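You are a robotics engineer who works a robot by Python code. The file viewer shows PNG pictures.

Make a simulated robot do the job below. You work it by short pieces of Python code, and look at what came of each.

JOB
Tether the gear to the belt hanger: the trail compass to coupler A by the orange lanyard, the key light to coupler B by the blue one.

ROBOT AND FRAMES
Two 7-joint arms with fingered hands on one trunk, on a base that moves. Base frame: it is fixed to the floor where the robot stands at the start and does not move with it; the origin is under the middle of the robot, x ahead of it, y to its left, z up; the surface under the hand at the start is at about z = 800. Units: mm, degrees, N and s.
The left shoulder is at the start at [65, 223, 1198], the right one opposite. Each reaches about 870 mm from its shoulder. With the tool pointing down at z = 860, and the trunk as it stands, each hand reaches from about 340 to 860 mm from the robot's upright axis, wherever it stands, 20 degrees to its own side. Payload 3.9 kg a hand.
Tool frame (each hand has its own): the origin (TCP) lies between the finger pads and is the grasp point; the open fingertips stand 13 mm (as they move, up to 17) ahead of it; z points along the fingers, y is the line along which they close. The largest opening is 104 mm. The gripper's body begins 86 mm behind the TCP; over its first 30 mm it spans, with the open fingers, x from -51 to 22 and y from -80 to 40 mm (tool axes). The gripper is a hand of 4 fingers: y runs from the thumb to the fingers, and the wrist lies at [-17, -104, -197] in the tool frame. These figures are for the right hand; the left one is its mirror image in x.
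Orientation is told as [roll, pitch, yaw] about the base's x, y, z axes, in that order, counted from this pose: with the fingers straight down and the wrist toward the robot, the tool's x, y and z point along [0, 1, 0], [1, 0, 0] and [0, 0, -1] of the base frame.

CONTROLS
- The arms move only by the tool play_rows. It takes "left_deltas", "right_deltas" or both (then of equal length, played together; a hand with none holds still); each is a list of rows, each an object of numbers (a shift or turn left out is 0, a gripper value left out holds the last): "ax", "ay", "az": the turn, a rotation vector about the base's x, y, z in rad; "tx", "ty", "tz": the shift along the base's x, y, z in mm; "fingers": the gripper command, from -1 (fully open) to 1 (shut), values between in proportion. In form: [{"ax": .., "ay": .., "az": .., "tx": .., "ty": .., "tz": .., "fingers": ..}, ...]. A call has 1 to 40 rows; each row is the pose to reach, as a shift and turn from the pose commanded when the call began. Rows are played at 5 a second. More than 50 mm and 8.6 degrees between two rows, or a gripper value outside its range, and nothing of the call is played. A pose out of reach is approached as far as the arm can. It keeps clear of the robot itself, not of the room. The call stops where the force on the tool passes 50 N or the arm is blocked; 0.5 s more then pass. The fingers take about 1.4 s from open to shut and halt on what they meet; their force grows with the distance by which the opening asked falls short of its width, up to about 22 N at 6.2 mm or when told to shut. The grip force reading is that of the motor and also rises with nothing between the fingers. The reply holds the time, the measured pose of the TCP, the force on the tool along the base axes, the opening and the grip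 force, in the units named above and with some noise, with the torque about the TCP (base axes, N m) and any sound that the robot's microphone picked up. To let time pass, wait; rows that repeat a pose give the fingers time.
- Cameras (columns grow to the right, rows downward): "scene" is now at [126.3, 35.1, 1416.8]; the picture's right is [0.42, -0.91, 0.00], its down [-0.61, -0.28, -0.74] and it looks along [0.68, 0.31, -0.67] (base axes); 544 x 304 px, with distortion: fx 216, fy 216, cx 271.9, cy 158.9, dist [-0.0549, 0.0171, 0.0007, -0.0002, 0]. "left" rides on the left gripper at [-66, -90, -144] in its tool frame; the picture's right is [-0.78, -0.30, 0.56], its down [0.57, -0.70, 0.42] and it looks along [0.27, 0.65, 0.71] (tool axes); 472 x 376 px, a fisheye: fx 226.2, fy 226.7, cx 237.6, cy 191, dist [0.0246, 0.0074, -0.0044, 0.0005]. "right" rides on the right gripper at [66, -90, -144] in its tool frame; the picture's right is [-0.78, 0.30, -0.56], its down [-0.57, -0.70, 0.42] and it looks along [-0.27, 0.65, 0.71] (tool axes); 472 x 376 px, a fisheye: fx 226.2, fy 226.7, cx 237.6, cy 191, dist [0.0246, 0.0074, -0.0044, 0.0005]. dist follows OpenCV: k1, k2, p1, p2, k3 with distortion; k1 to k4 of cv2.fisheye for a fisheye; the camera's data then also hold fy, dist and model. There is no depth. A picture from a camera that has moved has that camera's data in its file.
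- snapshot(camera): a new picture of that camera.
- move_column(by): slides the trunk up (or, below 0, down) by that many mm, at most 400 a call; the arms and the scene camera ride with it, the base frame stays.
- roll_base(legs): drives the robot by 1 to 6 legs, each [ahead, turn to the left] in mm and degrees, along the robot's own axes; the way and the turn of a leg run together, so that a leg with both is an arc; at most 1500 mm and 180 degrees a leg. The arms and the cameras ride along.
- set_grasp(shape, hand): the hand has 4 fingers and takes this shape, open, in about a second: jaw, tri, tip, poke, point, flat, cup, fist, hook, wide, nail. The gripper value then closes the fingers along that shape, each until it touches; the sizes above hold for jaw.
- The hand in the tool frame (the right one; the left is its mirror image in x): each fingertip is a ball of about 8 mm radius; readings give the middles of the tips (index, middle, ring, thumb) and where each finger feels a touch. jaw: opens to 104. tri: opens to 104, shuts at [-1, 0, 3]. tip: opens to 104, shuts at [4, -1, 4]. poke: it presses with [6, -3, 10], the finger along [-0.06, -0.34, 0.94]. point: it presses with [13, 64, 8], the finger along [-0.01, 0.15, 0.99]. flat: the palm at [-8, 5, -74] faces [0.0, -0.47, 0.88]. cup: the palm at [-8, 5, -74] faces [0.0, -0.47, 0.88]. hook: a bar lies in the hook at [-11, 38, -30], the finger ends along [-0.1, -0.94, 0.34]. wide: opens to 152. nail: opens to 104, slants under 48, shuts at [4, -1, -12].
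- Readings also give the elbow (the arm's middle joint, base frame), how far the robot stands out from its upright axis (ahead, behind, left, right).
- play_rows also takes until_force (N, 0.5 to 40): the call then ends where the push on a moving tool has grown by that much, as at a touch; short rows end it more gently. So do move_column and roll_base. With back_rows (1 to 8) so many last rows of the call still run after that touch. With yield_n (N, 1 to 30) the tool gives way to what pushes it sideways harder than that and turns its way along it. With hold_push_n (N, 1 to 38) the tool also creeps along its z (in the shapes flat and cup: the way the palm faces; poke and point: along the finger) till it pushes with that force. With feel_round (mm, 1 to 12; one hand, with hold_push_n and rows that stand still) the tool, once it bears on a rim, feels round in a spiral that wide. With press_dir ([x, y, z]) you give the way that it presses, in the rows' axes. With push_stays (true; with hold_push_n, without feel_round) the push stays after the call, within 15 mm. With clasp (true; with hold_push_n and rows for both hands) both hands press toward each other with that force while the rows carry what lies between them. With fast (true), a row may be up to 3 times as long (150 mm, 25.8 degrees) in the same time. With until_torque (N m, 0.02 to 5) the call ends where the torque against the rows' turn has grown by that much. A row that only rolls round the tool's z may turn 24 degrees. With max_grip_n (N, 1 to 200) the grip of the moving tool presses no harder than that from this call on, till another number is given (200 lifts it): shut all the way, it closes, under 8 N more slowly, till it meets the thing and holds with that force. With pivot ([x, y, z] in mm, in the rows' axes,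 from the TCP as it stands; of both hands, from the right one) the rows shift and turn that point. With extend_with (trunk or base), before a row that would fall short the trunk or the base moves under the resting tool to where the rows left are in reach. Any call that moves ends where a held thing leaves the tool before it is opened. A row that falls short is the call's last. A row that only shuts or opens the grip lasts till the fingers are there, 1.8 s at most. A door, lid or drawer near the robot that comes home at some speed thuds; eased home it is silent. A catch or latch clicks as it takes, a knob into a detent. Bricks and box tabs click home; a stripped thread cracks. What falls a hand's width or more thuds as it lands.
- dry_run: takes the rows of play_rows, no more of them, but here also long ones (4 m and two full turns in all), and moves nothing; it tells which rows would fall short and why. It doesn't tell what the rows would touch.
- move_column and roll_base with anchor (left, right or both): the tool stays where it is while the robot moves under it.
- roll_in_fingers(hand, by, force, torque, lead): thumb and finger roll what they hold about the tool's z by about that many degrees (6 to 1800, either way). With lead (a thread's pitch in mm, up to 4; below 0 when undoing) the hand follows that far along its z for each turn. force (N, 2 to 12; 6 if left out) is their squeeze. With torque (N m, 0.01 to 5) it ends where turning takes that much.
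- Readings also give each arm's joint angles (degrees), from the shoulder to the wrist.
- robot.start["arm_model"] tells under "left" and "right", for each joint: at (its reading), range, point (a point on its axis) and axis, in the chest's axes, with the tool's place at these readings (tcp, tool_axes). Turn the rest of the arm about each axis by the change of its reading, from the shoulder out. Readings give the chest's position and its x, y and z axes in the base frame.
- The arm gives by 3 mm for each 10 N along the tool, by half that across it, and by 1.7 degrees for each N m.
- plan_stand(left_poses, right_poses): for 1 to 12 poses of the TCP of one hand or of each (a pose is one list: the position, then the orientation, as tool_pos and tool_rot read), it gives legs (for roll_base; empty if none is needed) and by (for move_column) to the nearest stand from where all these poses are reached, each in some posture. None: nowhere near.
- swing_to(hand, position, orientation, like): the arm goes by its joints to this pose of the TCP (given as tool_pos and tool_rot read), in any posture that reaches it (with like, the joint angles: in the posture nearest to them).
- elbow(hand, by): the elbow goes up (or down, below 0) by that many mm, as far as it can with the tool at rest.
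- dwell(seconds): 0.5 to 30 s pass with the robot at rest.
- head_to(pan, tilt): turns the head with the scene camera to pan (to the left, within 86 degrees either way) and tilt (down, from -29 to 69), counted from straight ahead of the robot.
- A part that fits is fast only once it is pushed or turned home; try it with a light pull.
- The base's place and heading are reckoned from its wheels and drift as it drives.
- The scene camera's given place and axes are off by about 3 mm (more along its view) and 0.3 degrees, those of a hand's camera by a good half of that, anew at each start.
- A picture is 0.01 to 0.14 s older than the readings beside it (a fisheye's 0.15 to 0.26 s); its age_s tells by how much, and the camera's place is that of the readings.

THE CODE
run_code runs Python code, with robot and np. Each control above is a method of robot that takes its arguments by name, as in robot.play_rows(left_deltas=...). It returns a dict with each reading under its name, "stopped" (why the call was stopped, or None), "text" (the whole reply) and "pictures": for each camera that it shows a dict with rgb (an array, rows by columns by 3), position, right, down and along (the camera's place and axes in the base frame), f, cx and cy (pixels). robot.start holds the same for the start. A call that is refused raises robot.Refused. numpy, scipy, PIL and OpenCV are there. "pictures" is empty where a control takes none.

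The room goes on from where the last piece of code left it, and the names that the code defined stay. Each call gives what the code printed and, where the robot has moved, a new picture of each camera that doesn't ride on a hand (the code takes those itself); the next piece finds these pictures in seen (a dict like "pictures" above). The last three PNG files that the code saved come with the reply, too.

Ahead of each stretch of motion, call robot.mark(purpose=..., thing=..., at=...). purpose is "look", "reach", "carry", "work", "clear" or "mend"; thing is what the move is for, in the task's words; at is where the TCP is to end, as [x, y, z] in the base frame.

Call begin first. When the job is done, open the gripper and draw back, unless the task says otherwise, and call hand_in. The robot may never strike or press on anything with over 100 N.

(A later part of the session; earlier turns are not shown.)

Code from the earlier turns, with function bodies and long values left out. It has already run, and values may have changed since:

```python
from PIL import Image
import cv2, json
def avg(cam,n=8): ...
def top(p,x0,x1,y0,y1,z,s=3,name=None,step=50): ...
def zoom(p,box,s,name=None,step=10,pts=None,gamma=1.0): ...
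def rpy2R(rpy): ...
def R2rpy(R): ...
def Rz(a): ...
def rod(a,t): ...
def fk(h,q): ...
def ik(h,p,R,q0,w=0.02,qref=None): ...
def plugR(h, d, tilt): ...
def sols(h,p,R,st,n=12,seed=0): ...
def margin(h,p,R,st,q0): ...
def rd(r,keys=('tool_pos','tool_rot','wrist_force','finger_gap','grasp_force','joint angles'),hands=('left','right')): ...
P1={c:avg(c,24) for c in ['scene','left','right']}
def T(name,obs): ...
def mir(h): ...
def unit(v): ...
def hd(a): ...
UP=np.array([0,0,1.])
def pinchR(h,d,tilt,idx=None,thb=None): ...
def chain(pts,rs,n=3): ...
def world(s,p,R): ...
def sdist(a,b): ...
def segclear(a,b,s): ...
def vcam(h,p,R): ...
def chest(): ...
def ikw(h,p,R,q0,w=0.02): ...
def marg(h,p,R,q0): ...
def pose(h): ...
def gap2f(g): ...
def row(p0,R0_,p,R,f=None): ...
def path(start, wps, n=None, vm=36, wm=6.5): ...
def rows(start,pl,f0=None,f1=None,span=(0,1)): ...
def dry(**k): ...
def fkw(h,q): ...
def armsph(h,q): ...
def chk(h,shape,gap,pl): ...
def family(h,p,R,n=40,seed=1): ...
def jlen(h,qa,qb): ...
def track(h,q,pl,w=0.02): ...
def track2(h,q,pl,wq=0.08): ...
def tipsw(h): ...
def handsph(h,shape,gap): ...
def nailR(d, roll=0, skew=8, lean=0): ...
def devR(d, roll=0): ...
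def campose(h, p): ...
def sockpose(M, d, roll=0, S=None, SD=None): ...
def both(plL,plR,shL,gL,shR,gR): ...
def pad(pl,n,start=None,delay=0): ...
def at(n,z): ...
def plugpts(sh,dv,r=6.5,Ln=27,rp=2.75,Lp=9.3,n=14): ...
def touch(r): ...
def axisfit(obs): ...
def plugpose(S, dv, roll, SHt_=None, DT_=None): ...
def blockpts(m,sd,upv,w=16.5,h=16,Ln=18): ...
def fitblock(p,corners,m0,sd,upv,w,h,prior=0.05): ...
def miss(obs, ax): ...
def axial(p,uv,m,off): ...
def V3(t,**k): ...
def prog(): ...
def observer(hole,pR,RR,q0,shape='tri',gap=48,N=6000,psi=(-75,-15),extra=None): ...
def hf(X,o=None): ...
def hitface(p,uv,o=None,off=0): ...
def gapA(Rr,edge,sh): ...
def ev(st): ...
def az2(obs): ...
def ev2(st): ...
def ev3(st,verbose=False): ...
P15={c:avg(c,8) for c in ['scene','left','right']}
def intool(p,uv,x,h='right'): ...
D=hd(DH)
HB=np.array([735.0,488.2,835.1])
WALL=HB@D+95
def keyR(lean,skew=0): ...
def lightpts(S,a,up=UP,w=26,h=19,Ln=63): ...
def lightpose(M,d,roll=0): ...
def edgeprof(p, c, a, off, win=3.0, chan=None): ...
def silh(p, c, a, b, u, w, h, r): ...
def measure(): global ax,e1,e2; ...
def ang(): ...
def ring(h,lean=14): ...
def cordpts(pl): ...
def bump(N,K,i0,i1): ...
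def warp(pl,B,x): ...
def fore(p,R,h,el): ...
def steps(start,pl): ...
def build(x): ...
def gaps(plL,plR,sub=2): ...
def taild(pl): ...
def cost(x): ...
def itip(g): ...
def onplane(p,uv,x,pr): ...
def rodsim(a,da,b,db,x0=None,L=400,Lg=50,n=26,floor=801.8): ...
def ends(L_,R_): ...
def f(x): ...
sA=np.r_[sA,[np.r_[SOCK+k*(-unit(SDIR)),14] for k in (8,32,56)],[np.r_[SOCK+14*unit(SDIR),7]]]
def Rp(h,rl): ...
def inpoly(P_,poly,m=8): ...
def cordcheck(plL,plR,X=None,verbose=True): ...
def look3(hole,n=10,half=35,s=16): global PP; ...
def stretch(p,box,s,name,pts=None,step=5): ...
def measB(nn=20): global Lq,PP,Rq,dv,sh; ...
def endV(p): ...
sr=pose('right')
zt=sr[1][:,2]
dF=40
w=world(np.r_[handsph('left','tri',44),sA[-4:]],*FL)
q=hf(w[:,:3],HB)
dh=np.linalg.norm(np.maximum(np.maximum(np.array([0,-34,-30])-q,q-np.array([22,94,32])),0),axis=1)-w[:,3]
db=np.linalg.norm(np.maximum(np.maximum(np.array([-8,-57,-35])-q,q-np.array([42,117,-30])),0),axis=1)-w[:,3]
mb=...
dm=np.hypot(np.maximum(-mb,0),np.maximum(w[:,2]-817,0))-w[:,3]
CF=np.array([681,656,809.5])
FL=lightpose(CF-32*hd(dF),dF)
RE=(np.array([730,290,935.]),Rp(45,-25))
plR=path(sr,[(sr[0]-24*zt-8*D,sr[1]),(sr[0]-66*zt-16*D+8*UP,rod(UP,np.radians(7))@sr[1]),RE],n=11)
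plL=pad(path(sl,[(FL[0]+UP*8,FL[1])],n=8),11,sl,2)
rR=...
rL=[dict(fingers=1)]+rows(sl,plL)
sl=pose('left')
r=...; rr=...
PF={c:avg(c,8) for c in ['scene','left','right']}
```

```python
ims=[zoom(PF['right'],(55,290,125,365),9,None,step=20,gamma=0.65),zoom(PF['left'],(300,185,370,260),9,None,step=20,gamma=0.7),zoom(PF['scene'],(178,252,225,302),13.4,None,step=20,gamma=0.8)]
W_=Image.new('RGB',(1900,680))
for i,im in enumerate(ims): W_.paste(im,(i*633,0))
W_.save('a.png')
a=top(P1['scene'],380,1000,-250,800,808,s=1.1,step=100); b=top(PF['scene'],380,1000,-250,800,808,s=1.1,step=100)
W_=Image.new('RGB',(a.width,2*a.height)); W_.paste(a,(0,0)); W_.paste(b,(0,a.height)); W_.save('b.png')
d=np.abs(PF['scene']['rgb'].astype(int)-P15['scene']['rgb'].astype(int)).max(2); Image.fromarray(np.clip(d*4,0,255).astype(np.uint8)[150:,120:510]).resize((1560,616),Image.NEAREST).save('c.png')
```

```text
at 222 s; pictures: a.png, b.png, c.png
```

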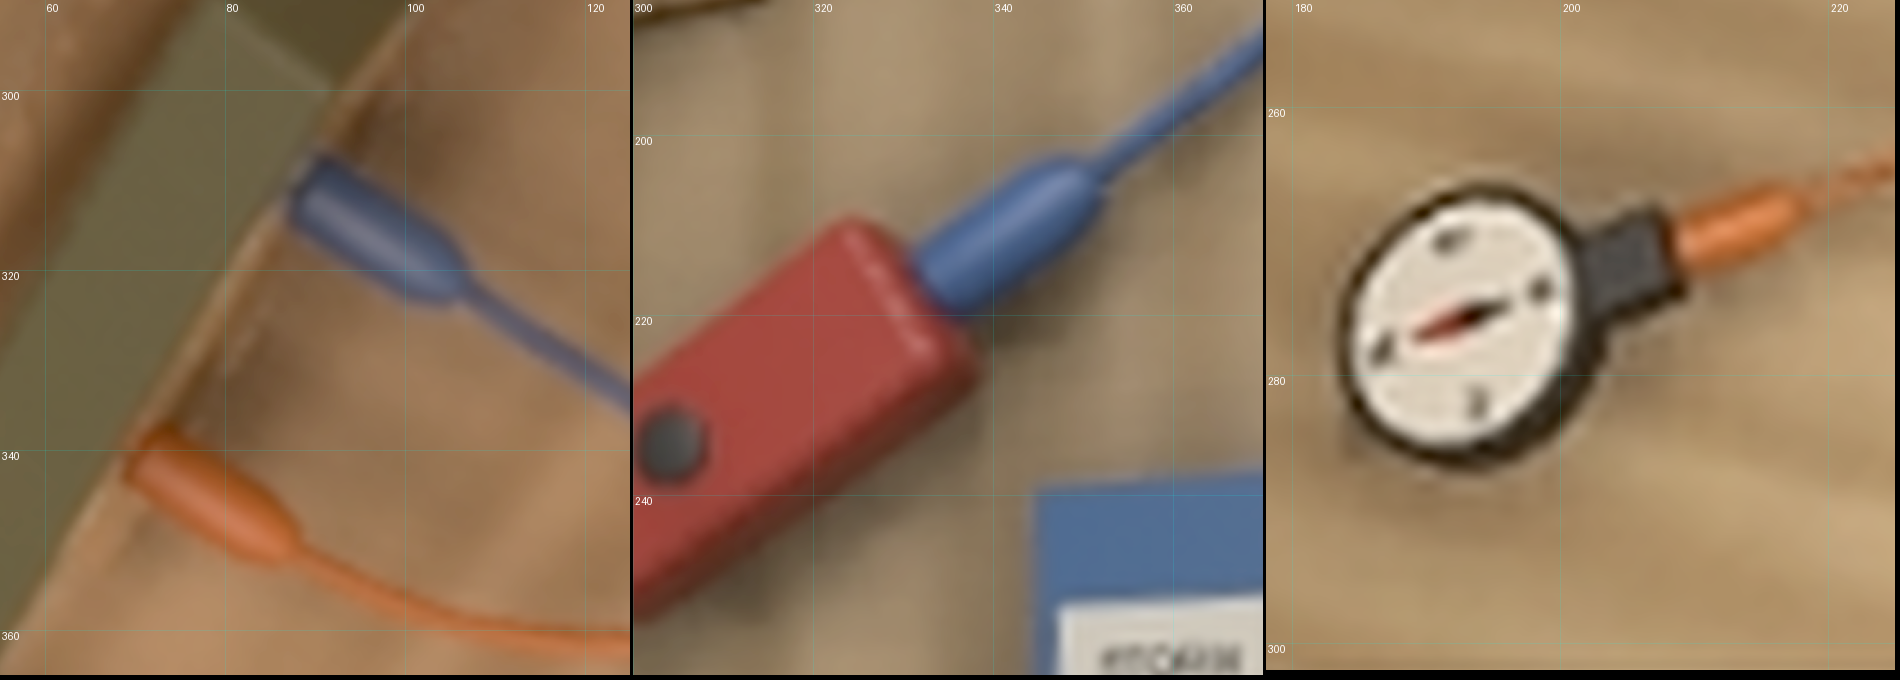

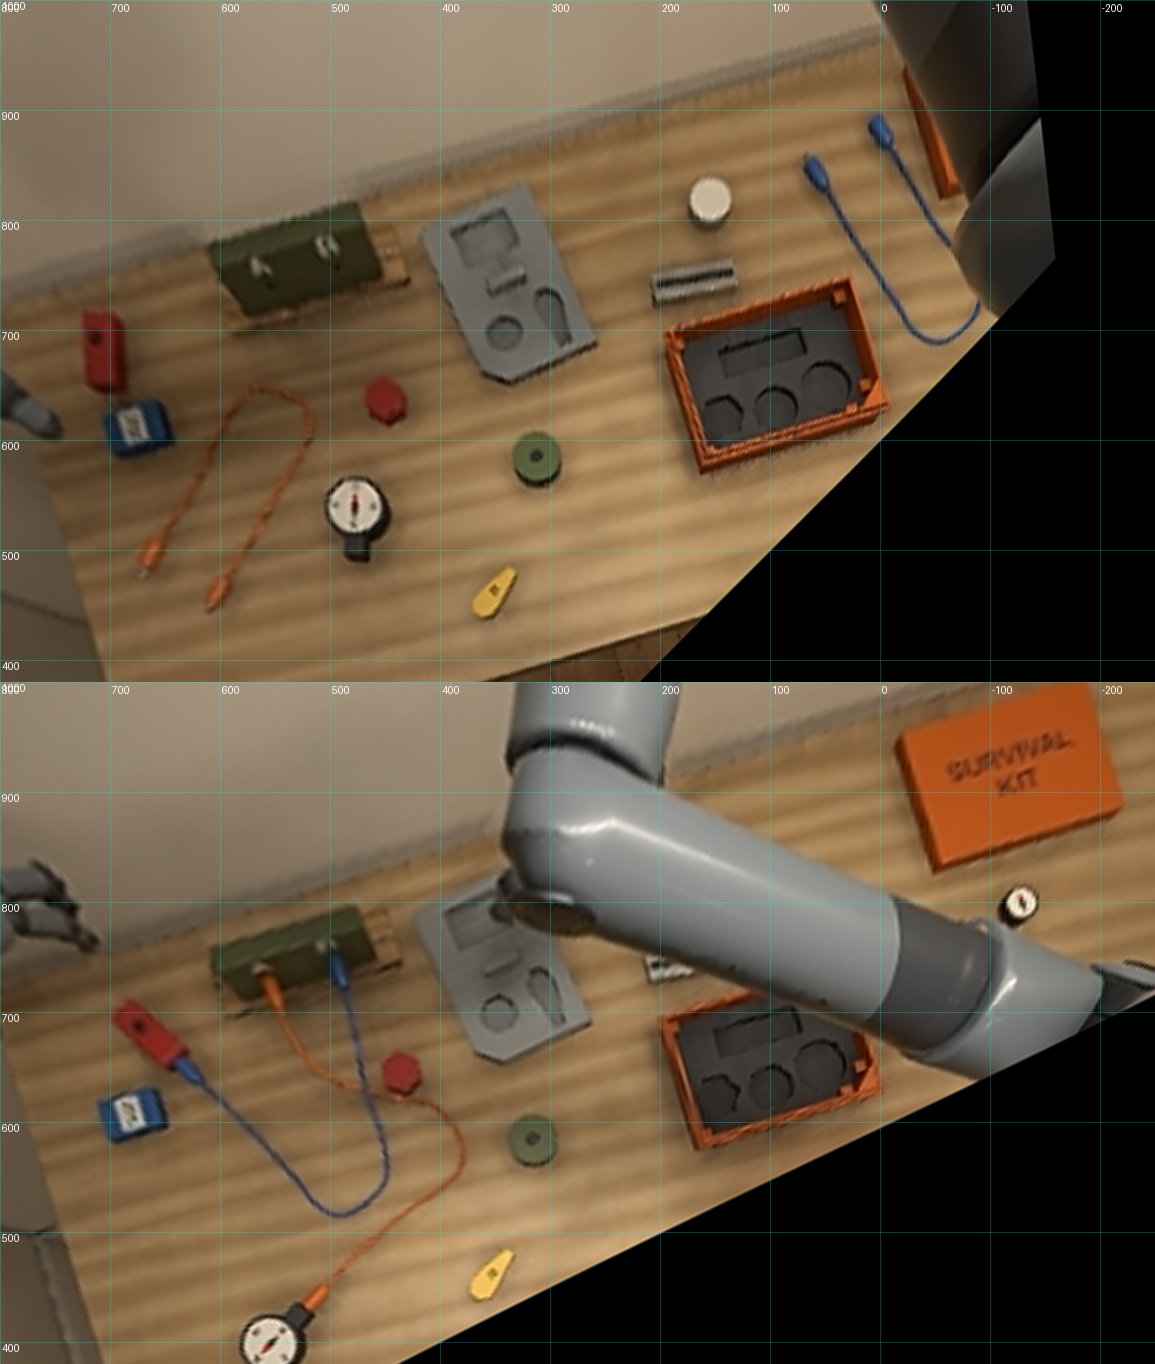

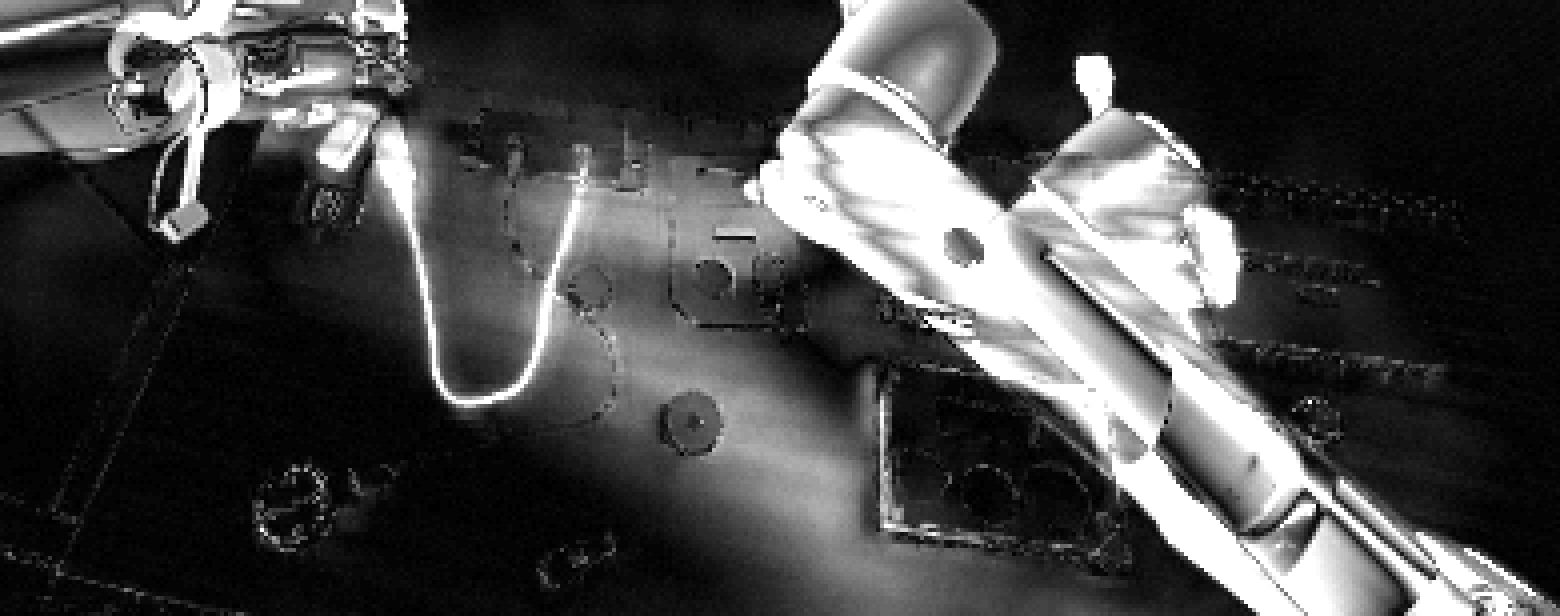

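Request:
hand_in()

```text
Handed in.
```

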